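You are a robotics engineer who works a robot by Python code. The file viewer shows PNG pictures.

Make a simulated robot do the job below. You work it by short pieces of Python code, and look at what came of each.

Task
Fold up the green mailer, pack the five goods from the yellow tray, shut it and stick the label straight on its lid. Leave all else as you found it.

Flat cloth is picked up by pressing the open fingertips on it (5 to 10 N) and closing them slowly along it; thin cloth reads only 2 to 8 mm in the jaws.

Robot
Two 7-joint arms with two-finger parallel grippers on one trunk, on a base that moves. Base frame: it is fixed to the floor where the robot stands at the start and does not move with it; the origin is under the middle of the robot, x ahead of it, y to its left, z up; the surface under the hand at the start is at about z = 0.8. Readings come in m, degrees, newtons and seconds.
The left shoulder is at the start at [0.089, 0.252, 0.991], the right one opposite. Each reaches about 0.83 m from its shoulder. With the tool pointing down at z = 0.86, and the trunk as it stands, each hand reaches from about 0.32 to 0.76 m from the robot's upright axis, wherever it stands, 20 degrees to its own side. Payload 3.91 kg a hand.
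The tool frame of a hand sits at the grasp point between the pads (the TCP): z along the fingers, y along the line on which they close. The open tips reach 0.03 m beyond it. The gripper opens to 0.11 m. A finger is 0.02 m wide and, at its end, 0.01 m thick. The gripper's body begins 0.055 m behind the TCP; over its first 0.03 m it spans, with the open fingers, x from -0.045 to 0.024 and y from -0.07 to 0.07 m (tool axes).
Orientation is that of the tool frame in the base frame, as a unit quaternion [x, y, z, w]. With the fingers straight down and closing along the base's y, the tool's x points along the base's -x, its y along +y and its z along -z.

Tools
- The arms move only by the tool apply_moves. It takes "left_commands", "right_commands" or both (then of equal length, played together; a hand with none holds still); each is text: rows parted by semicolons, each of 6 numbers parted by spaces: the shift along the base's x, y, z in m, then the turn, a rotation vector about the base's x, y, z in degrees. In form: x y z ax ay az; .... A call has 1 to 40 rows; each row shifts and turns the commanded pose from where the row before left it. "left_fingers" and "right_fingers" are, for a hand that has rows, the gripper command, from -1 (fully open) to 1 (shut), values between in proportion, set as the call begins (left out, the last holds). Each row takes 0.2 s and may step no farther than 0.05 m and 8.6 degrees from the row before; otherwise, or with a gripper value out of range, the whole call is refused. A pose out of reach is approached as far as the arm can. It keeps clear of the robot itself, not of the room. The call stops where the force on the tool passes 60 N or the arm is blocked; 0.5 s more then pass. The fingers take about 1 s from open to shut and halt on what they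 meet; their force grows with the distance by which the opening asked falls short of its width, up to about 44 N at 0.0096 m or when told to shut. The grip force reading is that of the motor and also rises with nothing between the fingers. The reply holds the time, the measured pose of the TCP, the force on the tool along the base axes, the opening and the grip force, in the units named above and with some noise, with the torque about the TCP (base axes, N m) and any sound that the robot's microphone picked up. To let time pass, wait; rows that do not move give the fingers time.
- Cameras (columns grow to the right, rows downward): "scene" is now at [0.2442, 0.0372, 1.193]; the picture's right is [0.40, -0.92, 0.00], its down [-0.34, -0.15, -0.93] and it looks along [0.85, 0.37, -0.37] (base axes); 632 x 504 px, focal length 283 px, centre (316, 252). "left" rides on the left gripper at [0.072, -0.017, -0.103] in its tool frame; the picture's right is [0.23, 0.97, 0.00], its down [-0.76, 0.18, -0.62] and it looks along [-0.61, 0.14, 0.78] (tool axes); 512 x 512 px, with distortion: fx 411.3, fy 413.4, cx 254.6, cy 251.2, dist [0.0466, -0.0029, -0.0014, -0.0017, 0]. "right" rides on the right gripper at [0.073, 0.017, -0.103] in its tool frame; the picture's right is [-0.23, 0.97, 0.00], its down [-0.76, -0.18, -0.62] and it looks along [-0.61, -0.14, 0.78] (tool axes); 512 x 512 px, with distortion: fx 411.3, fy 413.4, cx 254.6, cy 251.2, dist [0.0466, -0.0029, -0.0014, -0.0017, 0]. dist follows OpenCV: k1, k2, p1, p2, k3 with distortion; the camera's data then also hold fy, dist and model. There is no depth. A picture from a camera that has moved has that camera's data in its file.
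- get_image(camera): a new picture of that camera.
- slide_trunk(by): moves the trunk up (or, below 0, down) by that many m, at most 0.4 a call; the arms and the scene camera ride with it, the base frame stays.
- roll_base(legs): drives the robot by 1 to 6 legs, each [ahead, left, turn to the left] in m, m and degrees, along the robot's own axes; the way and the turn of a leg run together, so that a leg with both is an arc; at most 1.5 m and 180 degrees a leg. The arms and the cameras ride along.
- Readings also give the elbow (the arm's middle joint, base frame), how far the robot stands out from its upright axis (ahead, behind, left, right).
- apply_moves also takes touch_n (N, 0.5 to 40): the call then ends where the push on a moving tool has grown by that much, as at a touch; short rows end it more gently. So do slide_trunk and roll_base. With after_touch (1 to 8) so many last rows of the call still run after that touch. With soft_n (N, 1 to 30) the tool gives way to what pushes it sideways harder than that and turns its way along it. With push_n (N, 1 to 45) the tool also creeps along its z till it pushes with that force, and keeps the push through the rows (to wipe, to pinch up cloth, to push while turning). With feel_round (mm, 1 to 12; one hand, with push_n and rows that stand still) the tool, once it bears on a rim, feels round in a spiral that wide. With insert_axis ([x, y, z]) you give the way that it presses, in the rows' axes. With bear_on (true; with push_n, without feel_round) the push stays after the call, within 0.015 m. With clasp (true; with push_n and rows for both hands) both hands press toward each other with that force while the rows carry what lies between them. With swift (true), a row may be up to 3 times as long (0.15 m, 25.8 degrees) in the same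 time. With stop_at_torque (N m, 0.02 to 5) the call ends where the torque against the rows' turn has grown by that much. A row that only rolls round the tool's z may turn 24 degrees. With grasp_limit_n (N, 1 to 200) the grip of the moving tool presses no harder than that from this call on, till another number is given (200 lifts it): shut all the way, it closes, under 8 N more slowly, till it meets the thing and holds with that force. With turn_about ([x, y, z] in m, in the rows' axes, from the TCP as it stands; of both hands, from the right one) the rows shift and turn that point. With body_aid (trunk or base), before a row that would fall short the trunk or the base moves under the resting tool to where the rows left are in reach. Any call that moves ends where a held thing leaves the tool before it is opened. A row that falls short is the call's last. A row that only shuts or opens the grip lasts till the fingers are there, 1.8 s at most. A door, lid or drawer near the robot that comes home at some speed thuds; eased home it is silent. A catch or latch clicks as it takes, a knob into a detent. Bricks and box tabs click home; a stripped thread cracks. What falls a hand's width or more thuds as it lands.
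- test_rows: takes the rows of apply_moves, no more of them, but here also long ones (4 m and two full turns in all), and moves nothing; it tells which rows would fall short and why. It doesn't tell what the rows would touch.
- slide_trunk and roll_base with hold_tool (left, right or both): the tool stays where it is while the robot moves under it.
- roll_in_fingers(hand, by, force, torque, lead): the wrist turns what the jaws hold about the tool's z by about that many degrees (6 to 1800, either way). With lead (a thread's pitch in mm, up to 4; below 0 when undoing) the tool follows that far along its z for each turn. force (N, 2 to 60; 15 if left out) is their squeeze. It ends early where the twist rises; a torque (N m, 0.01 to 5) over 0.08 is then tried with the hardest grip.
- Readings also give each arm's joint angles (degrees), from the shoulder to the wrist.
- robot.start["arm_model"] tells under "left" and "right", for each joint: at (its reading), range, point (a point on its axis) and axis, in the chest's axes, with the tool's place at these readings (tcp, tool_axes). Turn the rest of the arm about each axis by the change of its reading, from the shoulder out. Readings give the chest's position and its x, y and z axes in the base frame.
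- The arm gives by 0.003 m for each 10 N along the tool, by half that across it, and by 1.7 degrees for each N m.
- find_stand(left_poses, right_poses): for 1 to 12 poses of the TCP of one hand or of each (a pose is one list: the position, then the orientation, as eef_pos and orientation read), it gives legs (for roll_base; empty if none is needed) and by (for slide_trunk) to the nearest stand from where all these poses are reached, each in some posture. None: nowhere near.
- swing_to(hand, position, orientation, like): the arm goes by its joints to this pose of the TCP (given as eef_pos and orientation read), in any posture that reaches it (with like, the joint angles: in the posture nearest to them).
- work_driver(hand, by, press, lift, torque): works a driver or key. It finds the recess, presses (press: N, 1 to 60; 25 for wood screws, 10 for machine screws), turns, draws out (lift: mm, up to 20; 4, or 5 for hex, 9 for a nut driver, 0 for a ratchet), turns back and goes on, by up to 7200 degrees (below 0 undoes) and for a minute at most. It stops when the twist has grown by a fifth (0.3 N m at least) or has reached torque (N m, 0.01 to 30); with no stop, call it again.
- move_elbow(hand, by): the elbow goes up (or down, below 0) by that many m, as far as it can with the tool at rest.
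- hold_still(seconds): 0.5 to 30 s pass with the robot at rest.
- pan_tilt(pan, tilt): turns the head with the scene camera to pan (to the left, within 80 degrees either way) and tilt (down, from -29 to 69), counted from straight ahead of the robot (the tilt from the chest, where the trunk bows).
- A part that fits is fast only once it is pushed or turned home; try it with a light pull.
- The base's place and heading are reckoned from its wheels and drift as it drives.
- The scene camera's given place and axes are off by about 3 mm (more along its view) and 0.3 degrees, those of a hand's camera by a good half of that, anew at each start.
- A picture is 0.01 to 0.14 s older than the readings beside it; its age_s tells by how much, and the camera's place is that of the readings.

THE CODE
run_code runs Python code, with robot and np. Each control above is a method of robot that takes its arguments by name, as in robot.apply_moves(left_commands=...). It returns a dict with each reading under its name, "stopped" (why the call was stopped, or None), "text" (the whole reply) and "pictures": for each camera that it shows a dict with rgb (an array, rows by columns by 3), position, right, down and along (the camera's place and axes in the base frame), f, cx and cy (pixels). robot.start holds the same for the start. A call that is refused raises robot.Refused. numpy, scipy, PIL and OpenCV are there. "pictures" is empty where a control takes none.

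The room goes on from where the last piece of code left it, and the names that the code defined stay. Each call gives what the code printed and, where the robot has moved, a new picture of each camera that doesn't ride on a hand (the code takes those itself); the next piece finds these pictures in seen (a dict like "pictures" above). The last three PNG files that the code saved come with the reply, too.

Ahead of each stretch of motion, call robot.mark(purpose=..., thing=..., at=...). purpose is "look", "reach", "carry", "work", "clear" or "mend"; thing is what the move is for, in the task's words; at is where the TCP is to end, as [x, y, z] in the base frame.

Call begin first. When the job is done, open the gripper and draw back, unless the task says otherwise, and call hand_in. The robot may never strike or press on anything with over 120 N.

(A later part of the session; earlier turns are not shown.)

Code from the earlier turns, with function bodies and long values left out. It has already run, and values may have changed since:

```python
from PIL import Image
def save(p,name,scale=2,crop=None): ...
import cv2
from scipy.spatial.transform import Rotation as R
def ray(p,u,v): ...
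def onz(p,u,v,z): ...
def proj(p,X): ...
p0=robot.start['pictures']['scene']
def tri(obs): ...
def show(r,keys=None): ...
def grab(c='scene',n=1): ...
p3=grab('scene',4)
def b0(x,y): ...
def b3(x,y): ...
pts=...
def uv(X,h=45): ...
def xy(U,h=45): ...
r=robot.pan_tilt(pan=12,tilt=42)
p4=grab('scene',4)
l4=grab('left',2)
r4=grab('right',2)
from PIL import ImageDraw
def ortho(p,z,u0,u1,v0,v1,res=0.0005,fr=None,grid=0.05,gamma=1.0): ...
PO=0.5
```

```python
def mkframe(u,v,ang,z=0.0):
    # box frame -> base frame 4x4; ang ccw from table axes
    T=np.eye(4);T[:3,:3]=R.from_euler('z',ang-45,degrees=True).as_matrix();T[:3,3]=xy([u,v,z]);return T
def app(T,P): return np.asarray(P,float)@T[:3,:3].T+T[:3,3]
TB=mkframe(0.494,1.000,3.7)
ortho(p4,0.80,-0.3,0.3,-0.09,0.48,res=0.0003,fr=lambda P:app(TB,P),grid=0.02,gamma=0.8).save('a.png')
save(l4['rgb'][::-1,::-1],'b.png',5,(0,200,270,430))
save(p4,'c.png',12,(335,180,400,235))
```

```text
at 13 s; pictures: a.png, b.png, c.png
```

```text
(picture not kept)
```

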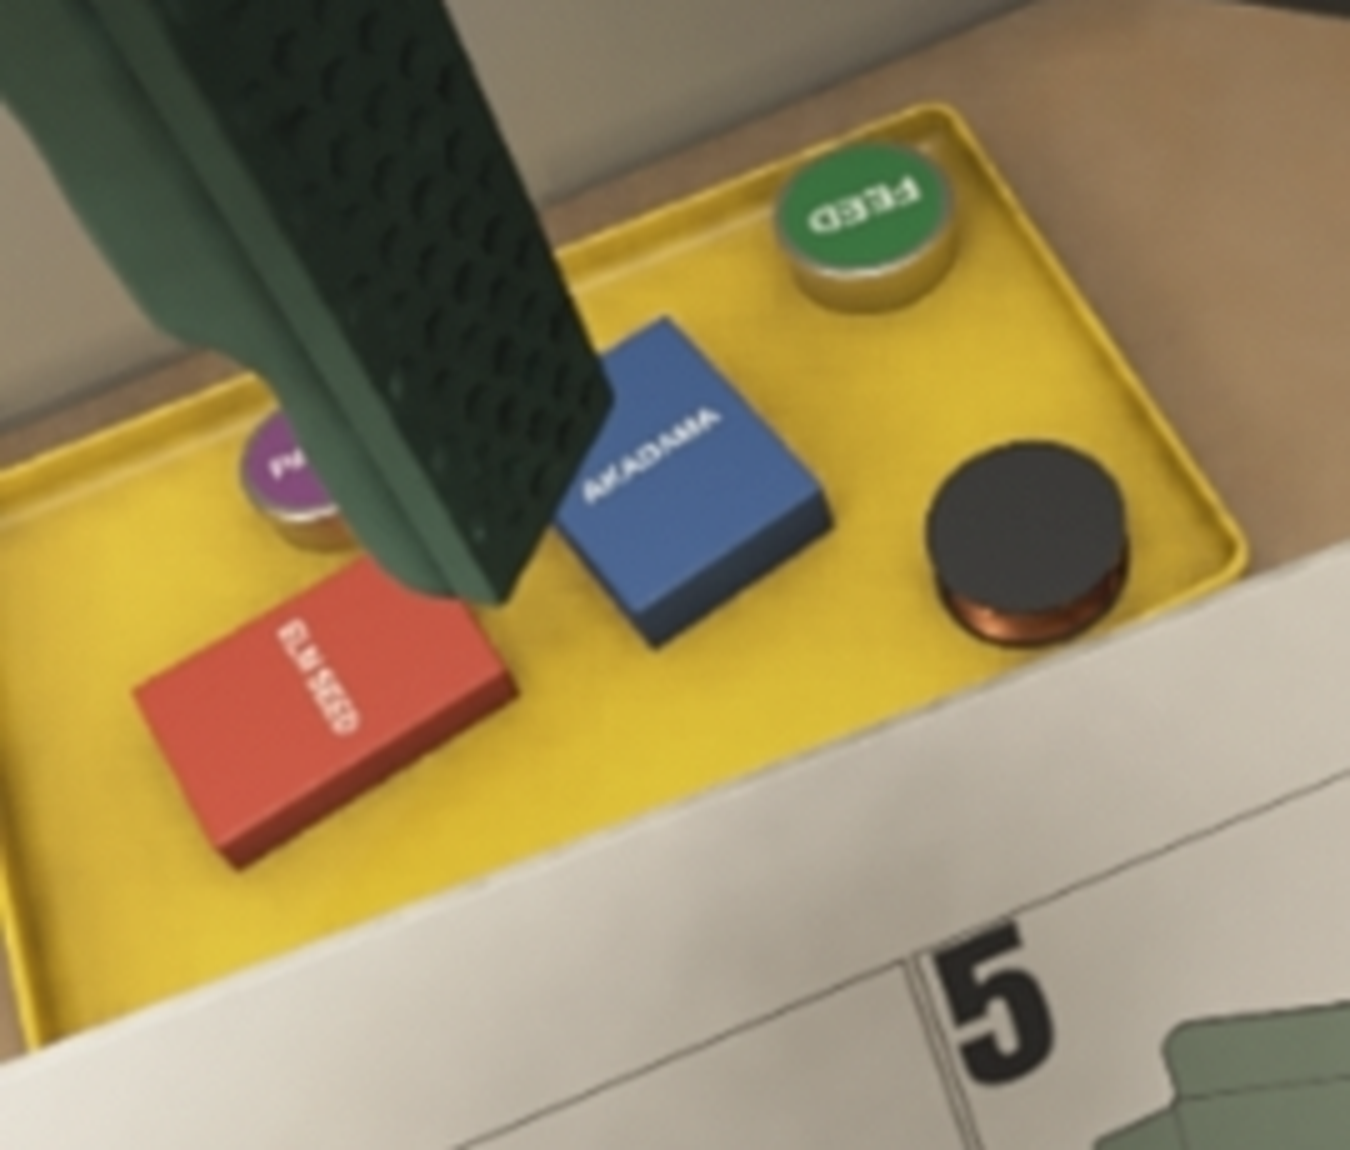

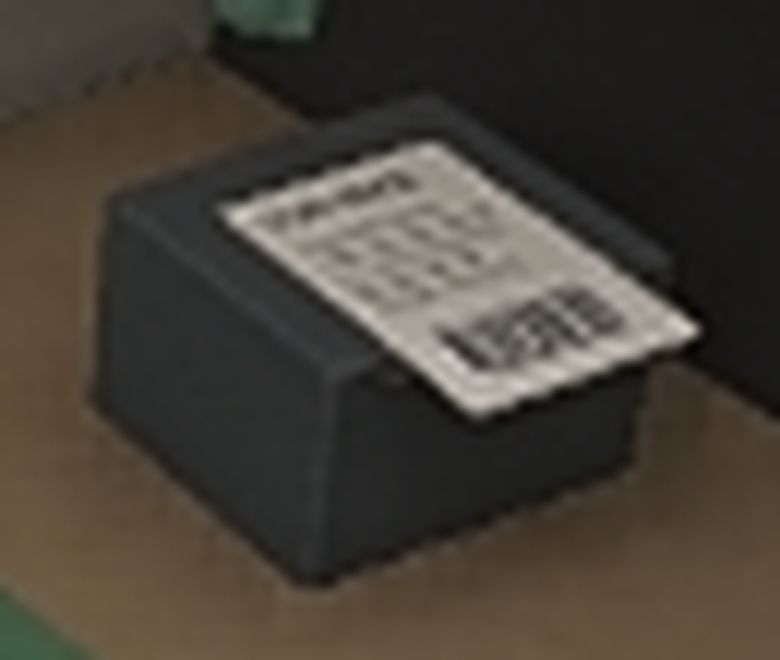

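```python
from scipy.spatial.transform import Slerp
S={}
def upd(r):
    for k,v in r.items():
        if k not in('pictures','text'): S[k]=v
    return r
upd(r)
def meas(h): return np.array(S[h+'_eef_pos'],float),R.from_quat(S[h+'_orientation'])
def rows_txt(rows): return '; '.join(' '.join('%.5f'%x for x in r_) for r_ in rows)
def rows_from(p,q,poses):
    out=[]
    for P,Q in poses:
        out.append(list(P-p)+list((Q*q.inv()).as_rotvec(degrees=True)));p,q=P,Q
    return out
def ori(z,y=None,x=None):
    z=np.array(z,float);z/=np.linalg.norm(z)
    if y is not None:
        y=np.array(y,float);y-=z*(y@z);y/=np.linalg.norm(y);x=np.cross(y,z)
    else:
        x=np.array(x,float);x-=z*(x@z);x/=np.linalg.norm(x);y=np.cross(z,x)
    return R.from_matrix(np.c_[x,y,z])
def test(h,poses):
    p,q=meas(h)
    return robot.test_rows(**{h+'_commands':rows_txt(rows_from(p,q,poses))})
rx,ry,_=S['robot x, y, heading']
p,q=meas('right')
q2=ori([-0.8,0,-0.6],y=[0,1,0])
poses=[(np.array([rx+0.4,ry-0.03,0.9]),q),(np.array([rx+0.3,ry-0.03,0.78]),q2)]+[(np.array([rx+x,ry-0.03,0.78]),q2) for x in np.arange(0.26,0.0,-0.02)]
t=test('right',poses);print(t)
```

```text
{'stopped': None, 'text': 'every row is in reach', 'every row is in reach': '', 'pictures': {}}
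at 13 s; pictures: scene
```

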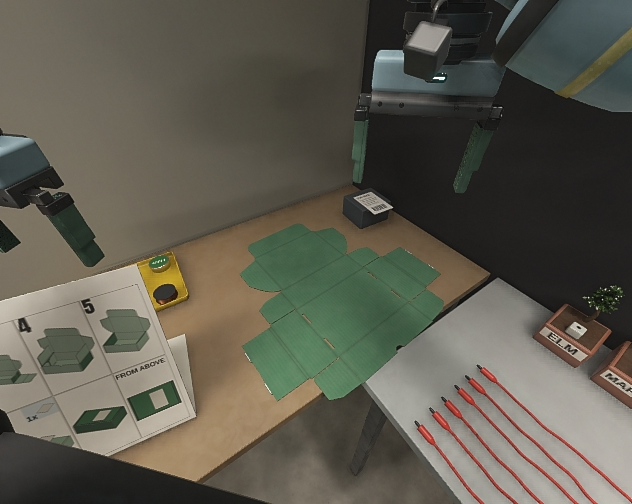

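```python
import re
for z,y in ((0.78,-0.03),(0.9,-0.03),(1.0,-0.03),(0.68,-0.03),(0.78,-0.12),(0.78,-0.2)):
    xs=list(np.arange(0.30,-0.25,-0.02))
    poses=[(np.array([rx+0.4,ry-0.03,0.95]),q),(np.array([rx+0.32,ry+y,z]),q2)]+[(np.array([rx+x,ry+y,z]),q2) for x in xs]
    t=test('right',poses);print(z,y,t['text'][:600])
```

```text
0.78 -0.03 right hand would fall short: row 18, 19, 20, 21, 22, 23, 24, 25, 26, 27, 28, 29, 30 (row 18: the arm would meet the robot's body; short by 0.019 m and 0.0 degrees; the last pose is in reach with the trunk moved by -0.35 m; with body_aid the robot looks for a place from which the rows are in reach)
0.9 -0.03 right hand would fall short: row 15, 16, 17, 18, 19, 20, 21, 22, 23, 24, 25, 26, 27, 28, 29, 30 (row 15: the arm would meet the robot's body; short by 0.007 m and 0.0 degrees; the last pose is in reach with the trunk moved by -0.25 m; with body_aid the robot looks for a place from which the rows are in reach)
1.0 -0.03 right hand would fall short: row 13, 14, 15, 16, 17, 18, 19, 20, 21, 22, 23, 24, 25, 26, 27, 28, 29, 30 (row 13: the arm would meet the robot's body; short by 0.004 m and 0.0 degrees; no clear posture reaches the last pose from here; it does with the base 0.1 m ahead and 0.0 to the left; with body_aid the robot looks for a place from which the rows are in reach)
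0.68 -0.03 right hand would fall short: row 17, 18, 19, 20, 21, 22, 23, 24, 25, 26, 27, 28, 29, 30 (row 17: the arm would meet the robot's body; short by 0.011 m and 0.0 degrees; no clear posture reaches the last pose from here; it does with the base 0.141 m ahead and 0.141 to the left; with body_aid the robot looks for a place from which the rows are in reach)
0.78 -0.12 right hand would fall short: row 18, 19, 20, 21, 22, 23, 24, 25, 26, 27, 28, 29, 30 (row 18: the arm would meet the robot's body; short by 0.017 m and 0.0 degrees; the last pose is in reach with the trunk moved by -0.35 m; with body_aid the robot looks for a place from which the rows are in reach)
0.78 -0.2 right hand would fall short: row 18, 19, 20, 21, 22, 23, 24, 25, 26, 27, 28, 29, 30 (row 18: the arm would meet the robot's body; short by 0.008 m and 0.0 degrees; the last pose is in reach with the trunk moved by 0.05 m; with body_aid the robot looks for a place from which the rows are in reach)
at 13 s; pictures: scene
```

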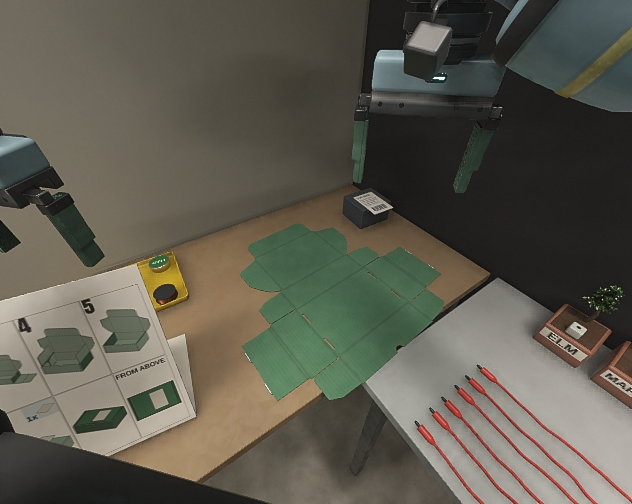

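```python
AM=robot.start['arm_model']
def chestT(s=None):
    s=s or S;T=np.eye(4);T[:3,:3]=R.from_matrix(np.array(s['chest axes']).T).as_matrix();T[:3,3]=s['chest position'];return T
def rod(a,t):
    K=np.array([[0,-a[2],a[1]],[a[2],0,-a[0]],[-a[1],a[0],0]]);return np.eye(3)+np.sin(t)*K+(1-np.cos(t))*K@K
ARM={h:dict(ax=np.array([np.array(a)/np.linalg.norm(a) for a in AM[h]['axis']]),pt=np.array(AM[h]['point']),at=np.array(AM[h]['at']),rng=np.array(AM[h]['range']),tcp=np.array(AM[h]['tcp']),ta=R.from_matrix(np.array(AM[h]['tool_axes']).T).as_matrix()) for h in('left','right')}
def fk(h,j,C):
    A=ARM[h];Rm=C[:3,:3].copy();t=C[:3,3].copy();P=[];X=[]
    for i in range(7):
        P.append(Rm@A['pt'][i]+t);X.append(Rm@A['ax'][i])
        Ri=rod(A['ax'][i],np.radians(j[i]-A['at'][i]));t=t+Rm@(A['pt'][i]-Ri@A['pt'][i]);Rm=Rm@Ri
    return Rm@A['tcp']+t,Rm@A['ta'],np.array(P),np.array(X)
for h in('left','right'):
    p_,r_,P,X=fk(h,S[h+'_joint angles'],chestT());print(h,p_,S[h+'_eef_pos'],P[3],S[h+'_elbow'],(R.from_matrix(r_)*meas(h)[1].inv()).magnitude()*57.3, r_.T@(P[5]-p_), r_.T@(P[6]-p_))
def ik(h,p,q,j0,C,it=40,center=0.0):
    j=np.array(j0,float);A=ARM[h];Q=q.as_matrix();lo=A['rng'][:,0]+2;hi=A['rng'][:,1]-2
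    for k in range(it):
        p_,r_,P,X=fk(h,j,C);e=np.r_[p-p_,0.3*R.from_matrix(Q@r_.T).as_rotvec()]
        if np.abs(e).max()<2e-4 and (center==0 or k>8): break
        J=np.r_[np.cross(X,p_-P).T,0.3*X.T];free=np.ones(7,bool)
        for _ in range(3):
            Jf=J*free;Ji=Jf.T@np.linalg.inv(Jf@Jf.T+1e-4*np.eye(6));d=Ji@e
            if center:
                g=-((j-(lo+hi)/2)/((hi-lo)/2))**3*center*free;d=d+g-Ji@(Jf@g)
            d=np.degrees(d);d*=min(1,15/max(1e-9,np.abs(d).max()))
            bad=((j+d<lo)|(j+d>hi))&free
            if not bad.any():break
            free&=~bad
        j=np.clip(j+d,lo,hi)
    p_,r_,P,X=fk(h,j,C)
    return j,np.linalg.norm(p-p_)+0.3*R.from_matrix(Q@r_.T).magnitude()
def chest_at(u,v,head,dz=0.0):
    # chest for a stand; trunk offset dz from the present one (interpolated)
    f=dz/-0.2;pitch=20.75+f*(36.2-20.75);x=0.032+f*0.043;z=1.1986+dz
    T=np.eye(4);T[:3,:3]=R.from_euler('z',head,degrees=True).as_matrix();T[:3,3]=xy([u,v,0])
    C=np.eye(4);C[:3,:3]=R.from_euler('y',pitch,degrees=True).as_matrix();C[:3,3]=[x,0,z];return T@C
print('robot uv',uv([rx,ry,0]),'leg',uv(onz(p4,1067/3,1428/3,0)),uv(onz(p4,1050/3,1408/3,0)),uv(onz(p4,1085/3,1412/3,0)))
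print('card br',uv(onz(p4,588/3,1250/3,0.8)),'foot',uv(onz(p4,555/3,1002/3,0.8)),'bottom edge',uv(onz(p4,315/3,1366/3,0.8)))
def unrot(x,y,s=1.8,ox=0): return (511.5-(x-ox)/s,511.5-y/s)
X,e=tri([(p4,411/3,794/3),(l4,*unrot(543,534))]);print('card top',uv(X),e)
for a in ((p4,0/3,903/3),(l4,*unrot(0,741))): print(uv(onz(*a,X[2])))
```

```text
left [0.8481 0.7837 1.1835] [0.848, 0.7846, 1.1834] [0.5971 0.9605 1.3405] [0.595, 0.9625, 1.3409] 0.09115304314910105 [-0.   -0.   -0.19] [-0.     -0.     -0.1349]
right [0.9927 0.3781 1.2382] [0.9921, 0.3782, 1.2373] [0.8535 0.1362 1.295 ] [0.8518, 0.1335, 1.2947] 0.11239296395912143 [ 0.0001 -0.0001 -0.19  ] [-0.     -0.0001 -0.135 ]
robot uv [0.0567 0.6446 0.    ] leg [0.4246 0.8767 0.    ] [0.4199 0.9053 0.    ] [0.4548 0.8761 0.    ]
card br [0.0874 1.0493 0.8   ] foot [0.1195 1.2372 0.8   ] bottom edge [-0.0579  1.077   0.8   ]
card top [0.1123 1.2009 1.0579] [array([ 0.1, -0.2]), array([ 0.2, -0.6])]
[-0.0605  1.2303  1.0579]
[-0.069   1.2327  1.0579]
at 13 s; pictures: none, as the robot has not moved
```

```python
ZT=0.80
A_=0.121;W_=0.158;H_=0.073
def Tt(x,y,z=0): T=np.eye(4);T[:3,3]=[x,y,z];return T
def Tr(ax,d): T=np.eye(4);T[:3,:3]=R.from_euler(ax,d,degrees=True).as_matrix();return T
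def P2(l): return np.c_[np.array(l,float),np.zeros(len(l))]
ANG0=dict(f=0,b=0,l=0,t=0,dL=0,dR=0,efL=0,efR=0,ebL=0,ebR=0,wL=0,wR=0,s1L=0,s1R=0,s2L=0,s2R=0)
def panels(T,a):
    a={**ANG0,**a};o={}
    o['base']=(T,P2([(-A_,0),(A_,0),(A_,W_),(-A_,W_)]))
    F=T@Tr('x',-a['f']);o['front']=(F,P2([(-.118,0),(.118,0),(.118,-.073),(-.118,-.073)]))
    B=T@Tt(0,W_)@Tr('x',a['b']);o['back']=(B,P2([(-.118,0),(.118,0),(.118,.073),(-.118,.073)]))
    L=B@Tt(0,.073)@Tr('x',a['l']);o['lid']=(L,P2([(-.11,0),(.11,0),(.11,.155),(-.11,.155)]))
    K=L@Tt(0,.155)@Tr('x',a['t']);o['tuck']=(K,P2([(-.106,0),(.106,0),(.106,.048),(.1,.061),(.088,.066),(-.088,.066),(-.1,.061),(-.106,.048)]))
    for s,n in((-1,'L'),(1,'R')):
        ear=[(0,.002),(.074,.002),(.074,.055),(.048,.068),(0,.071)]
        o['ef'+n]=(F@Tt(s*.118,0)@Tr('y',-s*a['ef'+n]),P2([(s*x,-y) for x,y in ear]))
        o['eb'+n]=(B@Tt(s*.118,0)@Tr('y',-s*a['eb'+n]),P2([(s*x,y) for x,y in ear]))
        o['d'+n]=(L@Tt(s*.11,0)@Tr('y',-s*a['d'+n]),P2([(s*x,y) for x,y in [(0,.002),(.01,.005),(.033,.021),(.052,.042),(.064,.068),(.064,.125),(0,.147)]]))
        O=T@Tt(s*A_,0)@Tr('y',-s*a['w'+n]);o['w'+n]=(O,P2([(0,-.001),(s*.073,-.001),(s*.073,.159),(0,.159)]))
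        S1=O@Tt(s*.073,0)@Tr('y',-s*a['s1'+n]);o['s'+n]=(S1,P2([(0,.002),(s*.007,.002),(s*.007,.156),(0,.156)]))
        S2=S1@Tt(s*.007,0)@Tr('y',-s*a['s2'+n]);o['i'+n]=(S2,P2([(0,.002),(s*.07,.005),(s*.07,.153),(0,.156)]))
    return o
def polydist(T,poly,pts):
    q=(pts-T[:3,3])@T[:3,:3];a=poly[:,:2];b=np.roll(a,-1,0);e=b-a
    d=q[:,None,:2]-a[None];t=np.clip((d*e).sum(-1)/(e*e).sum(-1),0,1);dd=np.linalg.norm(d-t[...,None]*e,axis=-1).min(1)
    cr=e[None,:,0]*d[...,1]-e[None,:,1]*d[...,0];ins=(cr>=0).all(1)|(cr<=0).all(1);dd[ins]=0
    return np.hypot(dd,q[:,2])
def boxpts(x,y,z,st):
    g=[np.linspace(a,b,max(2,int(np.ceil((b-a)/st))+1)) for a,b in(x,y,z)];G=np.stack(np.meshgrid(*g,indexing='ij'),-1)
    m=np.ones(G.shape[:3],bool);m[1:-1,1:-1,1:-1]=False;return G[m]
_sph=np.array([[np.cos(2.4*i)*np.sqrt(1-(1-2*(i+.5)/80)**2),np.sin(2.4*i)*np.sqrt(1-(1-2*(i+.5)/80)**2),1-2*(i+.5)/80] for i in range(80)])
def hand_local(h,w):
    f=[]
    for s in(1,-1):
        a=boxpts((-.01,.01),(w/2,w/2+.01),(0.0,.03),.004);b=boxpts((-.01,.01),(w/2,w/2+.014),(-.055,0.0),.005)
        f.append(np.r_[a,b]*[1,s,1])
    body=np.r_[boxpts((-.045,.024),(-.062,.062),(-.112,-.055),.008),boxpts((-.012,.012),(-max(.062,w/2+.016),max(.062,w/2+.016)),(-.075,-.05),.008) if w>0.09 else np.zeros((0,3))]
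    sy=-1 if h=='left' else 1
    cam=_sph*0.029+[0.083,sy*0.019,-0.117]
    wr=np.r_[_sph*0.042+[0,0,-.135],_sph*0.056+[0,0,-.19]]
    return dict(fp=f[0],fm=f[1],body=body,cam=cam,wrist=wr)
def hand_pts(h,p,q,w): return {k:q.apply(v)+p for k,v in hand_local(h,w).items()}
def arm_caps(h,j,C):
    p_,r_,P,X=fk(h,j,C);e=P[3];w=P[5];s=P[1]
    sp=[(s+(e-s)*t,0.07) for t in np.linspace(0,1,7)]+[(e+(w-e)*t,r) for t,r in((.15,.06),(.3,.06),(.45,.068),(.6,.072),(.72,.065),(.85,.045),(1,.055))]
    return np.array([x[0] for x in sp]),np.array([x[1] for x in sp])
def aabb(U,lo,hi):
    d=np.maximum(np.array(lo)-U,U-np.array(hi));return np.linalg.norm(np.maximum(d,0),axis=1)+np.minimum(d.max(1),0)
_c0=xy([0.0874,1.049,0.8]);_ct=xy([0.1123,1.201,1.058]);_cx=xy([-0.982,0.187,0]);_cy=_ct-_c0;_cl=np.linalg.norm(_cy);_cy/=_cl;_cx-=_cy*(_cx@_cy);_cx/=np.linalg.norm(_cx)
CARD=np.eye(4);CARD[:3,:3]=np.c_[_cx,_cy,np.cross(_cx,_cy)];CARD[:3,3]=_c0
def envd(pts):
    U=uv(pts)
    return dict(wood=aabb(U,(-.57,.95,.77),(.885,1.57,ZT)),grey=aabb(U,(.387,-.5,.77),(.89,.93,ZT+.002)),cables=aabb(U,(.40,0,.8),(.62,.85,.815)),wall=np.minimum(1.575-U[:,1],.885-U[:,0]),
      card=polydist(CARD,P2([(0,0),(.44,0),(.44,_cl),(0,_cl)]),pts),lab=aabb(U,(.71,1.27,.8),(.84,1.42,.88)),bons=aabb(U,(.68,-.3,.8),(.88,.86,1.0)),tray=aabb(U,(-.2,1.33,.8),(.165,1.55,.82)))
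def armclear(h,j,C):
    c,rr=arm_caps(h,j,C);d={k:(v-rr).min() for k,v in envd(c).items()};k=min(d,key=d.get);return k,round(d[k],3)
def drawbox(p,T,a,scale=3,crop=None,gamma=0.85,extra=None,col=(255,0,0,170)):
    im=Image.fromarray((255*(p['rgb']/255.)**gamma).astype(np.uint8));x0=y0=0
    if crop: im=im.crop(crop);x0,y0=crop[:2]
    im=im.resize((int(im.width*scale),int(im.height*scale)),Image.LANCZOS);d=ImageDraw.Draw(im,'RGBA')
    polys=[app(Tp,poly) for Tp,poly in panels(T,a).values()] if T is not None else []
    for P in polys+(extra or []):
        for i in range(len(P)):
            seg=np.linspace(P[i],P[(i+1)%len(P)],8);seg=seg[((seg-p['position'])@p['along'])>0.03]
            if len(seg)>1: d.line([tuple(x) for x in ((proj(p,seg)-[x0,y0])*scale)],fill=col,width=1)
    return im
def UQ(z,y=None,x=None): return ori(xy(z),None if y is None else xy(y),None if x is None else xy(x))
def allsol(h,p,q,C,n=25,seed=0):
    rg=np.random.default_rng(seed);A=ARM[h];out=[]
    for i in range(n):
        j,e=ik(h,p,q,rg.uniform(A['rng'][:,0],A['rng'][:,1])*0.8,C,it=60)
        if e<1e-3: out.append(j)
    return out
def follow(h,poses,j0,C,verbose=True,center=0.15,n=8):
    j=np.array(j0,float);p,Q,_,_=fk(h,j,C);q=R.from_matrix(Q);out=[]
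    for P_,Q_ in poses:
        sl=Slerp([0,1],R.concatenate([q,Q_]));em=0;cl=('',9)
        for t in np.linspace(0,1,n+1)[1:]:
            j,e=ik(h,p+(P_-p)*t,sl(t),j,C,it=15,center=center);em=max(em,e);c=armclear(h,j,C);cl=c if c[1]<cl[1] else cl
        p,q=P_,Q_;out.append(j)
        if verbose: print(h[0],uv(p).round(3),'err %.3f'%em,j.round(0),'elb',uv(fk(h,j,C)[2][3]).round(2),cl)
    return out
c30,s30=np.cos(np.radians(30)),0.5
for st in ((0.06,0.76,-2,0),(0.07,0.77,-2,-0.08)):
    C=chest_at(*st);print(st)
    follow('right',[(xy([.335,.86,.88]),UQ([0,c30,-s30],x=[-1,0,0])),(xy([.335,.925,.84]),UQ([0,c30,-s30],x=[-1,0,0])),(xy([.335,.99,.875]),UQ([0,0,-1],x=[-1,0,0])),(xy([.335,1.025,.866]),UQ([0,-.5,-c30],x=[-1,0,0])),(xy([.47,1.08,.83]),UQ([-.5,0.3,-.8],x=[-0.5,-1,0]))],S['right_joint angles'],C)
    follow('left',[(xy([.42,1.1,1.0]),UQ([0,0,-1],x=[-.7,-.7,0])),(xy([.46,1.1,.83]),UQ([0,0,-1],x=[-.7,-.7,0])),(xy([.38,1.1,.83]),UQ([0,0,-1],x=[-.7,-.7,0])),(xy([.28,1.23,.83]),UQ([.7,0,-.7],x=[0,-1,0])),(xy([.28,1.1,.92]),UQ([.7,0,-.7],x=[0,-1,0])),(xy([.18,.94,.83]),UQ([.7,0,-.7],x=[0,-1,0]))],S['left_joint angles'],C)
```

```text
(0.06, 0.76, -2, 0)
r [0.335 0.86  0.88 ] err 0.106 [  -9.   35.  -24.  135. -148.   29. -107.] elb [0.31 0.4  0.94] ('cables', np.float64(0.054))
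r [0.335 0.925 0.84 ] err 0.065 [  -4.   19.  -26.  134. -157.   46. -109.] elb [0.26 0.46 0.89] ('cables', np.float64(0.057))
r [0.335 0.99  0.875] err 0.025 [  97.   18.  -99.  113. -107.   83.  -40.] elb [0.55 0.77 1.11] ('cables', np.float64(0.043))
r [0.335 1.025 0.866] err 0.000 [ 102.   -3. -108.   77.  -78.   96.  -57.] elb [0.48 0.87 1.13] ('bons', np.float64(0.116))
r [0.47 1.08 0.83] err 0.000 [  82.   24.  -80.   73.  -81.   64. -161.] elb [0.55 0.72 1.04] ('bons', np.float64(0.056))
l [0.42 1.1  1.  ] err 0.166 [ -56.  145.   76.  111.  -84.   69. -103.] elb [0.02 1.29 1.25] ('card', np.float64(0.106))
l [0.46 1.1  0.83] err 0.264 [ -56.  145.   57.  112.  -92.   47. -103.] elb [0.02 1.3  1.24] ('card', np.float64(0.041))
l [0.38 1.1  0.83] err 0.255 [-56. 145.  54. 116. -95.  48. -99.] elb [0.01 1.3  1.24] ('card', np.float64(0.026))
l [0.28 1.23 0.83] err 0.152 [ -64.  131.   44.  113. -159.   18.  -19.] elb [-0.07  1.31  1.19] ('card', np.float64(-0.024))
l [0.28 1.1  0.92] err 0.036 [ -64.  136.   55.  138. -159.   48.  -10.] elb [-0.03  1.31  1.2 ] ('card', np.float64(-0.047))
l [0.18 0.94 0.83] err 0.211 [ -64.  142.   43.  140. -159.   40.   -5.] elb [-0.   1.3  1.2] ('card', np.float64(-0.019))
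(0.07, 0.77, -2, -0.08)
r [0.335 0.86  0.88 ] err 0.180 [   1.   47.  -29.  135. -145.   17. -102.] elb [0.39 0.41 0.88] ('cables', np.float64(-0.03))
r [0.335 0.925 0.84 ] err 0.169 [   5.   18.  -27.  135. -154.   46. -111.] elb [0.28 0.5  0.8 ] ('cables', np.float64(-0.031))
r [0.335 0.99  0.875] err 0.099 [116.  17. -97. 122. -95.  84. -32.] elb [0.58 0.8  1.1 ] ('cables', np.float64(-0.038))
r [0.335 1.025 0.866] err 0.000 [ 118.   -0. -105.   90.  -69.   98.  -49.] elb [0.51 0.88 1.11] ('bons', np.float64(0.082))
r [0.47 1.08 0.83] err 0.000 [  94.   31.  -79.   90.  -81.   66. -148.] elb [0.59 0.72 1.  ] ('bons', np.float64(0.014))
l [0.42 1.1  1.  ] err 0.237 [-47. 145.  84. 103. -78.  84. -90.] elb [0.04 1.31 1.19] ('card', np.float64(0.005))
l [0.46 1.1  0.83] err 0.263 [ -52.  145.   68.  114.  -90.   58. -101.] elb [0.04 1.32 1.15] ('card', np.float64(-0.007))
l [0.38 1.1  0.83] err 0.204 [-52. 145.  66. 119. -92.  61. -96.] elb [0.04 1.32 1.15] ('card', np.float64(0.008))
l [0.28 1.23 0.83] err 0.095 [ -56.  120.   52.  128. -152.   28.  -29.] elb [-0.11  1.33  1.11] ('card', np.float64(-0.019))
l [0.28 1.1  0.92] err 0.058 [ -45.  136.   57.  140. -142.   45.  -14.] elb [-0.01  1.33  1.17] ('card', np.float64(-0.061))
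l [0.18 0.94 0.83] err 0.224 [ -63.  144.   54.  140. -153.   46.   -9.] elb [0.04 1.32 1.09] ('card', np.float64(-0.064))
at 13 s; pictures: none, as the robot has not moved
```

```python
def margin(h,j): A=ARM[h];return min((j-A['rng'][:,0]).min(),(A['rng'][:,1]-j).min())
def listsol(h,U,q,C,n=30,top=5):
    s=allsol(h,xy(U),q,C,n);o=[]
    for j in s:
        c=armclear(h,j,C);e=uv(fk(h,j,C)[2][3]);o.append((min(c[1],0.08)*400+min(margin(h,j),30),j,e,c))
    o.sort(key=lambda x:-x[0]);print(h,U,len(s))
    for sc,j,e,c in o[:top]: print('   ',j.round(0),e.round(2),c[0],c[1],'m',round(margin(h,j)))
    return [x[1] for x in o]
C=chest_at(0.06,0.76,-2,0)
listsol('right',[.335,.925,.84],UQ([0,c30,-s30],x=[-1,0,0]),C)
listsol('right',[.335,.925,.84],UQ([0,c30,-s30],x=[1,0,0]),C)
listsol('right',[.335,.99,.875],UQ([0,0,-1],x=[-1,0,0]),C)
listsol('left',[.46,1.1,.83],UQ([0,0,-1],x=[-.7,-.7,0]),C)
listsol('left',[.28,1.23,.83],UQ([.7,0,-.7],x=[0,-1,0]),C)
listsol('left',[.28,1.1,.92],UQ([.7,0,-.7],x=[0,-1,0]),C)
listsol('left',[.18,.94,.83],UQ([.7,0,-.7],x=[0,-1,0]),C);
```

```text
right [0.335, 0.925, 0.84] 18
    [-14. -17.  -5. 134.  34. -66.  27.] [0.09 0.58 0.91] cables 0.081 m 6
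    [ -14.  -19.   -4.  134. -146.   67. -154.] [0.08 0.58 0.92] cables 0.081 m 4
    [ -14.  -19.   -4.  134. -146.   67. -155.] [0.08 0.59 0.92] cables 0.081 m 4
    [  -4.   18.  -25.  134. -157.   46. -111.] [0.25 0.47 0.89] cables 0.07 m 7
    [-14. -20.  -4. 134.  34. -68.  24.] [0.08 0.59 0.92] cables 0.081 m 3
right [0.335, 0.925, 0.84] 20
    [  -7.   11.  -20.  134. -153.   50.   59.] [0.21 0.48 0.89] cables 0.081 m 10
    [ -12.   -4.  -12.  134. -148.   59.   41.] [0.14 0.53 0.9 ] cables 0.082 m 10
    [ -12.   -4.  -12.  134.   32.  -58. -139.] [0.14 0.53 0.9 ] cables 0.082 m 10
    [ -13.  -10.   -9.  134. -147.   62.   35.] [0.11 0.55 0.9 ] cables 0.082 m 10
    [  -6.   15.  -23.  134. -155.   48.   64.] [0.23 0.47 0.89] cables 0.075 m 9
right [0.335, 0.99, 0.875] 8
    [  87.   18.  -89.  113. -113.   92.  -43.] [0.54 0.76 1.06] bons 0.084 m 23
    [ 86.  18. -87. 113.  66. -94. 136.] [0.54 0.76 1.06] bons 0.084 m 21
    [  81.   18.  -83.  113. -117.   98.  -46.] [0.53 0.75 1.03] bons 0.086 m 17
    [ 132.   -0. -134.  113.  -83.   42.  -36.] [0.49 0.84 1.29] wood 0.21 m 13
    [  73.   16.  -74.  113.   57. -106.  129.] [0.51 0.74 1.  ] bons 0.105 m 9
left [0.46, 1.1, 0.83] 12
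    [ 113.   -6. -129.   64.  112.  -56.   65.] [0.21 1.16 1.18] card 0.082 m 17
    [ 110.   -4. -124.   64.  106.  -59.   66.] [0.2  1.17 1.17] card 0.068 m 19
    [ 115.   -8. -135.   64.  118.  -53.   63.] [0.21 1.15 1.19] card 0.095 m 12
    [ 116.   -9. -136.   64.  -60.   52. -118.] [0.21 1.15 1.2 ] card 0.098 m 11
    [ 119.  -13. -144.   64.  -49.   47. -122.] [0.22 1.13 1.21] card 0.119 m 3
left [0.28, 1.23, 0.83] 14
    [ 66.  58. -77. 113.  41. -33. 115.] [-0.15  1.27  1.05] card -0.045 m 31
    [  47.   52.  -53.  113. -135.   42.  -81.] [-0.16  1.24  1.  ] card -0.052 m 29
    [ 44.  51. -48. 113.  46. -44.  96.] [-0.16  1.23  0.99] card -0.054 m 31
    [ 23.  15.  -5. 113.  39. -74.  60.] [-0.1   1.07  0.87] card -0.06 m 31
    [  28.   34.  -22.  113. -135.   60. -103.] [-0.15  1.15  0.92] card -0.06 m 29
left [0.28, 1.1, 0.92] 13
    [ 15. -17.  -6. 138.  12. -99.  51.] [-0.01  0.9   0.87] wood 0.018 m 6
    [ 15. -16.  -6. 138.  13. -99.  52.] [-0.01  0.91  0.87] wood 0.014 m 6
    [ 16.  -7. -10. 138.  17. -96.  62.] [-0.04  0.95  0.86] wood -0.009 m 6
    [ 19.   6. -17. 138.  22. -92.  75.] [-0.08  1.01  0.86] wood -0.011 m 6
    [  19.    6.  -17.  138. -158.   92. -105.] [-0.08  1.01  0.86] wood -0.011 m 6
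left [0.18, 0.94, 0.83] 0
at 13 s; pictures: none, as the robot has not moved
```

```python
# analytic-ish IK by swivel
def swivel_basis(h,s,w,C):
    n=(w-s)/np.linalg.norm(w-s);up=np.array([0,0,1.])-n*n[2];up/=np.linalg.norm(up)
    out=np.cross(up,n)*(1 if h=='left' else -1);return n,out,up
def swivel(h,j,C):
    P=fk(h,j,C)[2];n,o,u_=swivel_basis(h,P[1],P[5],C);e=P[3]-P[1];return np.degrees(np.arctan2(e@u_,e@o))
_tab={}
for h in('left','right'):
    js=np.linspace(2,144,143);d=[]
    for a in js:
        P=fk(h,[0,0,0,a,0,0,0],np.eye(4))[2];d.append(np.linalg.norm(P[5]-P[1]))
    _tab[h]=(js,np.array(d))
print(_tab['left'][1][[0,10,30,60,90,120,130,142]])
def _dec(Rm,axs):
    # Rm = rod(a0,t0) rod(a1,t1) rod(a2,t2), consecutive axes orthogonal, a2 = +-a0
    a,b,c=axs;sg=np.sign(a@c);B=np.c_[np.cross(b,a),b,a]
    M=B.T@Rm@B;t1=np.arccos(np.clip(M[2,2],-1,1));t0=np.arctan2(M[1,2],M[0,2]);t2=np.arctan2(M[2,1],-M[2,0])
    return [np.degrees([t0,t1,sg*t2]),np.degrees([t0+np.pi,-t1,sg*(t2+np.pi)])]
wrap=lambda a:(np.asarray(a)+180)%360-180
def iks(h,p,q,C,sw):
    w=p-q.apply([0,0,.19]);s=fk(h,np.zeros(7),C)[2][1];d=np.linalg.norm(w-s);js,ds=_tab[h];k=ds.argmax()
    if d>ds[k] or d<ds[-1]: return []
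    j4=np.interp(-d,-ds[k:],js[k:]);jr=np.array([0,90,0,j4,0,0,0.]);_,_,P,X=fk(h,jr,C)
    n0=(P[5]-s)/d;e0=P[3]-s;e0-=n0*(e0@n0);e0/=np.linalg.norm(e0)
    n,o,u_=swivel_basis(h,s,w,C);e=o*np.cos(np.radians(sw))+u_*np.sin(np.radians(sw))
    Rm=np.c_[n,e,np.cross(n,e)]@np.c_[n0,e0,np.cross(n0,e0)].T;out=[]
    for t in _dec(Rm,X[:3]):
        j=jr.copy();j[:3]=wrap(j[:3]+t);_,r0,_,X2=fk(h,j,C)
        for t2 in _dec(q.as_matrix()@r0.T,X2[4:]):
            jj=j.copy();jj[4:]=wrap(t2)
            if margin(h,jj)>0: out.append(jj)
    return out
C0=chestT()
for h in('left','right'):
    sw=swivel(h,S[h+'_joint angles'],C0);print(sw,[x.round(1) for x in iks(h,*meas(h),C0,sw)],S[h+'_joint angles'])
def swr(h,U,q,C,m=4,cl=0.03):
    s=''
    for sw in range(-100,101,10):
        so=[j for j in iks(h,xy(U),q,C,sw) if margin(h,j)>m]
        if not so: s+='.'
        else:
            c=armclear(h,so[0],C)
            s+=(c[0][0] if c[1]<cl else ('#' if any(j[1]<90 for j in so) else 'X'))
        if sw==0 or sw==-10: s+='|'
    return s
c45=0.7071
keys=[('right',[.335,.925,.84],UQ([0,c30,-s30],x=[-1,0,0])),('right',[.335,.935,.855],UQ([0,c45,-c45],x=[-1,0,0])),('right',[.335,.99,.875],UQ([0,0,-1],x=[-1,0,0])),('right',[.335,1.025,.866],UQ([0,-.5,-c30],x=[-1,0,0])),('right',[.48,1.06,.825],UQ([-.5,0.3,-.8],x=[-0.5,-1,0])),
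('left',[.45,1.08,.83],UQ([0.3,0.15,-1],x=[-.9,-.45,0])),('left',[.29,1.23,.83],UQ([.6,0.1,-.8],x=[0,-1,0])),('left',[.29,1.1,.92],UQ([.7,0,-.7],x=[0,-1,0])),('left',[.16,.94,.83],UQ([.7,0,-.7],x=[0,-1,0])),('left',[.31,1.03,.88],UQ([0,0,-1],x=[0,-1,0]))]
for st in ((0.057,0.645,-1.7,0),(0.057,0.645,-1.7,0.06),(0.12,0.64,15,0.05),(0.13,0.64,30,0.05),(0.12,0.55,10,0.05)):
    C=chest_at(*st);print(st,uv(fk('left',np.zeros(7),C)[2][1]).round(2),uv(fk('right',np.zeros(7),C)[2][1]).round(2))
    for h,U,q in keys: print('  ',h[0],swr(h,U,q,C),U)
```

```text
[0.641  0.6428 0.6318 0.5797 0.4881 0.3635 0.316  0.256 ]
11.912261414041083 [array([  16.3,  114.9,   25.3,  120.8,  -58.6,   93.1, -141.7]), array([ 16.3, 114.9,  25.3, 120.8, 121.4, -93.1,  38.3])] [15.9, 114.9, 25.7, 120.8, -58.5, 93.2, -141.5]
-8.335156196886576 [array([ 127.1,    7.8,  -71.2,   70.9,  -80.6,  114.6, -112.3]), array([ 127.1,    7.8,  -71.2,   70.9,   99.4, -114.6,   67.7])] [127.2, 7.8, -71.2, 70.7, -80.6, 114.6, -112.4]
(0.057, 0.645, -1.7, 0) [-0.08  0.86  1.19] [0.27 0.5  1.19]
   r ###ccc###.|.|.##....... [0.335, 0.925, 0.84]
   r ##gccc####|#|..##...... [0.335, 0.935, 0.855]
   r .....#####|#|######.... [0.335, 0.99, 0.875]
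   r ..........|.|.......... [0.335, 1.025, 0.866]
   r ##########|#|###....... [0.48, 1.06, 0.825]
   l #####ccccc|c|#####..... [0.45, 1.08, 0.83]
   l cccccccccc|c|cccc...... [0.29, 1.23, 0.83]
   l wwwwcccccc|c|ccc....... [0.29, 1.1, 0.92]
   l ..........|.|.......... [0.16, 0.94, 0.83]
   l ......cccc|c|#####..... [0.31, 1.03, 0.88]
(0.057, 0.645, -1.7, 0.06) [-0.09  0.85  1.25] [0.26 0.49 1.25]
   r ##########|#|###....... [0.335, 0.925, 0.84]
   r ##########|#|..#....... [0.335, 0.935, 0.855]
   r ..########|#|#####..... [0.335, 0.99, 0.875]
   r ..........|.|.......... [0.335, 1.025, 0.866]
   r ..........|.|.......... [0.48, 1.06, 0.825]
   l ##########|#|####...... [0.45, 1.08, 0.83]
   l cccccccccc|c|cccc...... [0.29, 1.23, 0.83]
   l #####ccccc|c|cc.X...... [0.29, 1.1, 0.92]
   l ##########|#|##........ [0.16, 0.94, 0.83]
   l .....##ccc|#|####...... [0.31, 1.03, 0.88]
(0.12, 0.64, 15, 0.05) [-0.08  0.8   1.24] [0.36 0.55 1.24]
   r #######bbb|#|##........ [0.335, 0.925, 0.84]
   r #######bb.|.|###....... [0.335, 0.935, 0.855]
   r .....#####|#|#####..... [0.335, 0.99, 0.875]
   r .......###|#|####...... [0.335, 1.025, 0.866]
   r #########b|b|###....... [0.48, 1.06, 0.825]
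   l ..########|#|####...... [0.45, 1.08, 0.83]
   l cccccccccc|c|cccc...... [0.29, 1.23, 0.83]
   l ##########|#|####...... [0.29, 1.1, 0.92]
   l ##########|#|###....... [0.16, 0.94, 0.83]
   l .....#####|#|#####..... [0.31, 1.03, 0.88]
(0.13, 0.64, 30, 0.05) [-0.1   0.74  1.24] [0.38 0.61 1.24]
   r ######bbbb|b|#......... [0.335, 0.925, 0.84]
   r ######bb..|#|##........ [0.335, 0.935, 0.855]
   r .....#####|#|####...... [0.335, 0.99, 0.875]
   r ........##|#|####...... [0.335, 1.025, 0.866]
   r ######bbbb|b|bb##...... [0.48, 1.06, 0.825]
   l ..........|.|.......... [0.45, 1.08, 0.83]
   l cccccccccc|c|cccc...... [0.29, 1.23, 0.83]
   l ##########|#|###....... [0.29, 1.1, 0.92]
   l ##########|#|##........ [0.16, 0.94, 0.83]
   l ...#######|#|#####..... [0.31, 1.03, 0.88]
(0.12, 0.55, 10, 0.05) [-0.06  0.73  1.24] [0.35 0.44 1.24]
   r ##c#####..|.|###....... [0.335, 0.925, 0.84]
   r ##########|.|.###...... [0.335, 0.935, 0.855]
   r ...#######|#|#####..... [0.335, 0.99, 0.875]
   r ..........|.|.......... [0.335, 1.025, 0.866]
   r ..........|.|.......... [0.48, 1.06, 0.825]
   l ##########|#|####...... [0.45, 1.08, 0.83]
   l cccccccccc|c|cccc...... [0.29, 1.23, 0.83]
   l ##########|#|###....... [0.29, 1.1, 0.92]
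   l ##########|#|##........ [0.16, 0.94, 0.83]
   l ....######|#|####...... [0.31, 1.03, 0.88]
at 13 s; pictures: none, as the robot has not moved
```

```python
def envd(pts):
    U=uv(pts)
    return dict(wood=aabb(U,(-.57,.95,.77),(.885,1.57,ZT)),grey=aabb(U,(.387,-.5,.77),(.89,.93,ZT+.002)),kables=aabb(U,(.40,0,.8),(.66,.85,.82)),wall=np.minimum(1.575-U[:,1],.885-U[:,0]),
      card=polydist(CARD,P2([(0,0),(.44,0),(.44,_cl),(0,_cl)]),pts),lab=aabb(U,(.71,1.27,.8),(.84,1.42,.88)),pots=aabb(U,(.68,-.3,.8),(.88,.82,.87)),bons=aabb(U,(.75,-.3,.8),(.88,.80,1.0)),tray=aabb(U,(-.2,1.33,.8),(.165,1.55,.82)))
print('pot',uv(onz(p4,1602/3,1010/3,0.8)),uv(onz(p4,1730/3,1100/3,0.8)),'tree',[uv(onz(p4,1810/3,890/3,z)).round(3) for z in (.88,.92,.96)],'plug',uv(onz(p4,1437/3,1097/3,0.805)),uv(onz(p4,1250/3,1265/3,0.805)))
def jpath(h,j0,j1,C,n=20):
    cl=('',9);P=[]
    for t in np.linspace(0,1,n+1):
        j=np.array(j0)+(np.array(j1)-j0)*t;c=armclear(h,j,C);cl=c if c[1]<cl[1] else cl
        p_,r_,_,_=fk(h,j,C);P.append(uv(p_))
        hp=np.vstack(list(hand_pts(h,p_,R.from_matrix(r_),0.11).values()))[::7];d={k:v.min() for k,v in envd(hp).items()};k=min(d,key=d.get)
        if d[k]<cl[1]: cl=('hand-'+k,round(d[k],3))
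    return cl,np.array(P)
qd=UQ([0.35,0.17,-1],x=[-.9,-.45,0])
for st in ((0.12,0.65,15,0.0),(0.12,0.65,15,0.04),(0.10,0.67,12,0.04)):
    C=chest_at(*st);print(st)
    for h,U,q in keys[:5]+[('left',[.45,1.08,.83],qd),('left',[.40,1.18,.825],UQ([.5,.3,-.8],x=[-.8,-.5,0]))]+keys[7:]: print('  ',h[0],swr(h,U,q,C),U)
    for sw in (0,20,35):
        for j in iks('left',xy([.42,1.06,.93]),qd,C,sw):
            if j[5]>0:
                cl,P=jpath('left',S['left_joint angles'],j,C);print(sw,j.round(0),cl,P[10].round(2))
```

```text
pot [0.7756 0.7777 0.8   ] [0.7759 0.6916 0.8   ] tree [array([0.923, 0.739, 0.88 ]), array([0.862, 0.741, 0.92 ]), array([0.801, 0.744, 0.96 ])] plug [0.6049 0.8088 0.805 ] [0.4152 0.8119 0.805 ]
(0.12, 0.65, 15, 0.0)
   r kkkkkk####|#|##........ [0.335, 0.925, 0.84]
   r kkkkkk###.|.|###....... [0.335, 0.935, 0.855]
   r ......####|#|#####..... [0.335, 0.99, 0.875]
   r .........#|#|#####..... [0.335, 1.025, 0.866]
   r kkk#######|#|####...... [0.48, 1.06, 0.825]
   l .#########|#|#####..... [0.45, 1.08, 0.83]
   l ###ccccccc|c|ccc#...... [0.4, 1.18, 0.825]
   l #wwwcccccc|c|c##....... [0.29, 1.1, 0.92]
   l ..........|.|.......... [0.16, 0.94, 0.83]
   l ......cccc|#|#####..... [0.31, 1.03, 0.88]
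0 [ 103.   10.  -96.   92. -114.   70. -127.] ('card', np.float64(-0.021)) [0.08 1.21 0.97]
20 [ 117.    7. -112.   92. -104.   56. -121.] ('card', np.float64(-0.01)) [0.13 1.2  0.98]
35 [ 126.    2. -124.   92.  -95.   45. -119.] ('card', np.float64(-0.005)) [0.17 1.18 0.99]
(0.12, 0.65, 15, 0.04)
   r ##k#######|#|##........ [0.335, 0.925, 0.84]
   r #kkk#####.|.|###....... [0.335, 0.935, 0.855]
   r .....#####|#|#####..... [0.335, 0.99, 0.875]
   r ........##|#|#####..... [0.335, 1.025, 0.866]
   r ##########|#|###....... [0.48, 1.06, 0.825]
   l .#########|#|####...... [0.45, 1.08, 0.83]
   l ####cccccc|c|cc##...... [0.4, 1.18, 0.825]
   l #######ccc|#|###....... [0.29, 1.1, 0.92]
   l ##########|#|#......... [0.16, 0.94, 0.83]
   l .....#####|#|#####..... [0.31, 1.03, 0.88]
0 [  97.    9.  -98.   88. -117.   66. -128.] ('card', np.float64(-0.003)) [0.08 1.22 1.  ]
20 [ 110.    6. -115.   88. -107.   53. -122.] ('hand-card', np.float64(0.0)) [0.12 1.2  1.01]
35 [ 118.    0. -126.   88.  -98.   42. -119.] ('hand-card', np.float64(0.0)) [0.16 1.18 1.02]
(0.1, 0.67, 12, 0.04)
   r ##########|#|##........ [0.335, 0.925, 0.84]
   r ##kk#####.|.|.##....... [0.335, 0.935, 0.855]
   r .....#####|#|#####..... [0.335, 0.99, 0.875]
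   r ........##|#|#####..... [0.335, 1.025, 0.866]
   r ##########|#|###....... [0.48, 1.06, 0.825]
   l .#########|#|####...... [0.45, 1.08, 0.83]
   l ###ccccccc|c|cc##...... [0.4, 1.18, 0.825]
   l #####ccccc|c|cc##...... [0.29, 1.1, 0.92]
   l ##########|#|##........ [0.16, 0.94, 0.83]
   l .....##ccc|#|#####..... [0.31, 1.03, 0.88]
0 [  97.    9.  -98.   89. -118.   67. -124.] ('card', np.float64(-0.016)) [0.09 1.23 1.  ]
20 [ 110.    5. -115.   89. -108.   54. -117.] ('card', np.float64(-0.002)) [0.13 1.22 1.01]
35 [ 118.   -0. -126.   89. -100.   43. -114.] ('hand-card', np.float64(0.001)) [0.17 1.2  1.02]
at 13 s; pictures: none, as the robot has not moved
```

```python
p,q=meas('right')
hd=np.radians(S['robot x, y, heading'][2])
def rb(x,y,z): return np.array([rx+x*np.cos(hd)-y*np.sin(hd),ry+x*np.sin(hd)+y*np.cos(hd),z])
q3=ori([0,0.6,-0.8],x=[0,-1,0])
for x,z in ((-0.03,0.8),(-0.08,0.8),(-0.14,0.8),(-0.05,0.7),(0.03,0.62),(0.1,0.58)):
    ys=list(np.arange(-0.36,-0.02,0.015))
    poses=[(rb(0.4,-0.3,0.9),q),(rb(0.15,-0.4,0.8),q3)]+[(rb(x,y,z),q3) for y in ys]
    t=test('right',poses)['text'];m=re.search(r'\(row (\d+): (.*?); short by ([\d.]+)',t)
    print(x,z,(round(ys[int(m[1])-3]-float(m[3]),3),m[1],m[2]) if m else t)
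def envd(pts):
    U=uv(pts)
    return dict(wood=aabb(U,(-.57,.95,.77),(.885,1.57,ZT)),grey=aabb(U,(.387,-.5,.77),(.89,.93,ZT+.002)),kables=aabb(U,(.40,0,.8),(.70,.82,.82)),wall=np.minimum(1.575-U[:,1],.885-U[:,0]),
      card=polydist(CARD,P2([(0,0),(.44,0),(.44,_cl),(0,_cl)]),pts),lab=aabb(U,(.71,1.27,.8),(.84,1.42,.88)),pots=aabb(U,(.76,-.3,.8),(.88,.79,.87)),bons=aabb(U,(.77,-.3,.8),(.88,.79,1.0)),tray=aabb(U,(-.2,1.33,.8),(.165,1.55,.82)))
for st in ((0.16,0.64,15,0.02),(0.18,0.62,20,0.02),(0.15,0.65,10,0.02)):
    C=chest_at(*st);print(st,uv(fk('left',np.zeros(7),C)[2][1]).round(2),uv(fk('right',np.zeros(7),C)[2][1]).round(2))
    for h,U,q in keys[:5]+[('left',[.45,1.08,.83],qd),('left',[.40,1.18,.825],UQ([.5,.3,-.8],x=[-.8,-.5,0]))]+keys[7:]: print('  ',h[0],swr(h,U,q,C),U)
```

```text
-0.03 0.8 (np.float64(-0.194), '2', 'joint 7 at its end (1 is at the shoulder)')
-0.08 0.8 (np.float64(-0.194), '2', 'joint 7 at its end (1 is at the shoulder)')
-0.14 0.8 (np.float64(-0.194), '2', 'joint 7 at its end (1 is at the shoulder)')
-0.05 0.7 (np.float64(-0.194), '2', 'joint 7 at its end (1 is at the shoulder)')
0.03 0.62 (np.float64(-0.194), '2', 'joint 7 at its end (1 is at the shoulder)')
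0.1 0.58 (np.float64(-0.194), '2', 'joint 7 at its end (1 is at the shoulder)')
(0.16, 0.64, 15, 0.02) [-0.03  0.81  1.21] [0.4  0.55 1.21]
   r kkkkk#####|#|##........ [0.335, 0.925, 0.84]
   r kkkkk###..|.|###....... [0.335, 0.935, 0.855]
   r ......####|#|#####..... [0.335, 0.99, 0.875]
   r ........##|#|####...... [0.335, 1.025, 0.866]
   r ##########|#|####...... [0.48, 1.06, 0.825]
   l .#########|#|#####..... [0.45, 1.08, 0.83]
   l ####cccccc|c|cc##...... [0.4, 1.18, 0.825]
   l ##########|#|###....... [0.29, 1.1, 0.92]
   l ##########|#|###....... [0.16, 0.94, 0.83]
   l ......####|#|#####..... [0.31, 1.03, 0.88]
(0.18, 0.62, 20, 0.02) [-0.03  0.77  1.21] [0.43 0.56 1.21]
   r kkkkk#####|#|##........ [0.335, 0.925, 0.84]
   r kkkkk###..|#|###....... [0.335, 0.935, 0.855]
   r ......####|#|#####..... [0.335, 0.99, 0.875]
   r ........##|#|#####..... [0.335, 1.025, 0.866]
   r ##########|#|####...... [0.48, 1.06, 0.825]
   l .#########|#|#####..... [0.45, 1.08, 0.83]
   l ######cccc|c|c###...... [0.4, 1.18, 0.825]
   l ##########|#|###....... [0.29, 1.1, 0.92]
   l ##########|#|###....... [0.16, 0.94, 0.83]
   l ......####|#|#####..... [0.31, 1.03, 0.88]
(0.15, 0.65, 10, 0.02) [-0.03  0.83  1.21] [0.38 0.54 1.21]
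   r kkkkk#####|#|##........ [0.335, 0.925, 0.84]
   r kkkkk####.|.|###....... [0.335, 0.935, 0.855]
   r ......####|#|######.... [0.335, 0.99, 0.875]
   r ........##|#|##........ [0.335, 1.025, 0.866]
   r ##########|#|###....... [0.48, 1.06, 0.825]
   l ######cccc|c|#####..... [0.45, 1.08, 0.83]
   l ####cccccc|c|ccc#...... [0.4, 1.18, 0.825]
   l ##ww#ccccc|c|c##....... [0.29, 1.1, 0.92]
   l ..........|.|.......... [0.16, 0.94, 0.83]
   l ......cccc|c|#####..... [0.31, 1.03, 0.88]
at 13 s; pictures: scene
```

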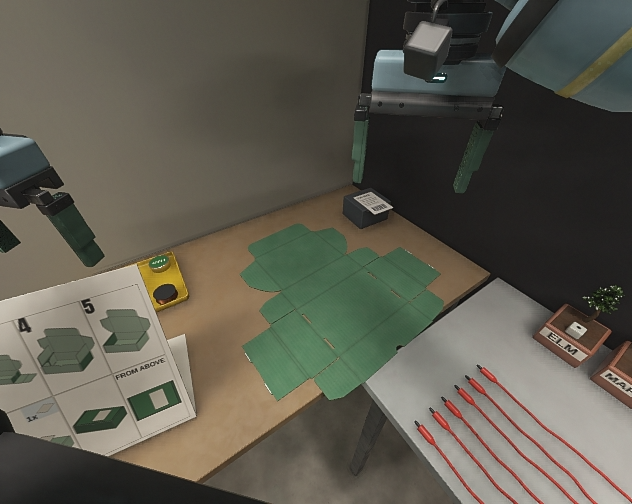

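```python
q3=ori([0,0.6,-0.8],x=[-1,0,0])
for x,z in ((-0.03,0.8),(-0.08,0.8),(-0.14,0.8),(-0.05,0.7),(0.03,0.62),(0.1,0.58)):
    ys=list(np.arange(-0.40,-0.02,0.015))
    poses=[(rb(0.4,-0.3,0.9),q),(rb(0.15,-0.42,0.8),q3)]+[(rb(x,y,z),q3) for y in ys]
    t=test('right',poses)['text'];m=re.search(r'\(row (\d+): (.*?); short by ([\d.]+)',t)
    print(x,z,(round(ys[int(m[1])-3]-float(m[3]),3),m[1],m[2]) if m else t)
```

```text
-0.03 0.8 (np.float64(-0.151), '2', 'joint 7 at its end (1 is at the shoulder)')
-0.08 0.8 (np.float64(-0.151), '2', 'joint 7 at its end (1 is at the shoulder)')
-0.14 0.8 (np.float64(-0.151), '2', 'joint 7 at its end (1 is at the shoulder)')
-0.05 0.7 (np.float64(-0.151), '2', 'joint 7 at its end (1 is at the shoulder)')
0.03 0.62 (np.float64(-0.151), '2', 'joint 7 at its end (1 is at the shoulder)')
0.1 0.58 (np.float64(-0.151), '2', 'joint 7 at its end (1 is at the shoulder)')
at 13 s; pictures: scene
```

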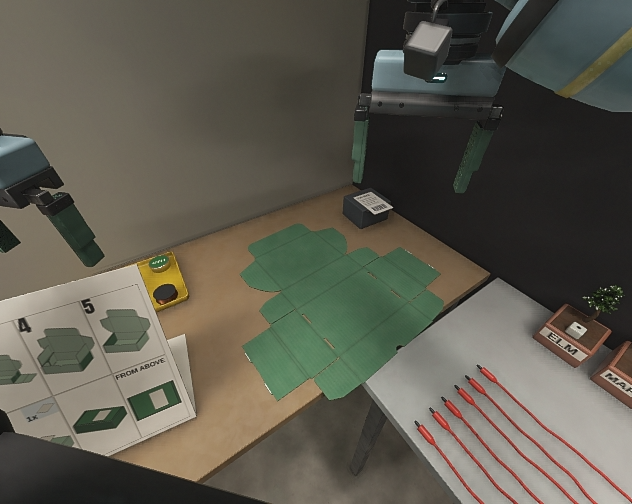

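```python
q3=ori([0,0.8,-0.6],x=[0,0.6,0.8]);q4=ori([0,0,-1],x=[0,1,0])
for x,z in ((-0.03,0.8),(-0.08,0.8),(-0.14,0.8),(-0.05,0.7),(0.03,0.62),(0.1,0.58)):
    ys=list(np.arange(-0.40,-0.02,0.015))
    poses=[(rb(0.4,-0.3,0.8),q4),(rb(0.15,-0.42,0.75),q3)]+[(rb(x,y,z),q3) for y in ys]
    t=test('right',poses)['text'];m=re.search(r'\(row (\d+): (.*?); short by ([\d.]+)',t)
    print(x,z,(round(ys[int(m[1])-3]-float(m[3]),3),m[1],m[2]) if m else t)
```

```text
-0.03 0.8 (np.float64(-0.364), '6', 'joint 3, 7 at its end (1 is at the shoulder)')
-0.08 0.8 (np.float64(-0.46), '3', 'joint 3, 7 at its end (1 is at the shoulder)')
-0.14 0.8 (np.float64(-0.536), '3', 'joint 3, 7 at its end (1 is at the shoulder)')
-0.05 0.7 (np.float64(-0.531), '3', 'joint 7 at its end (1 is at the shoulder)')
0.03 0.62 (np.float64(-0.191), '18', "the arm would meet the robot's body")
0.1 0.58 (np.float64(-0.172), '19', "the arm would meet the robot's body")
at 13 s; pictures: scene
```

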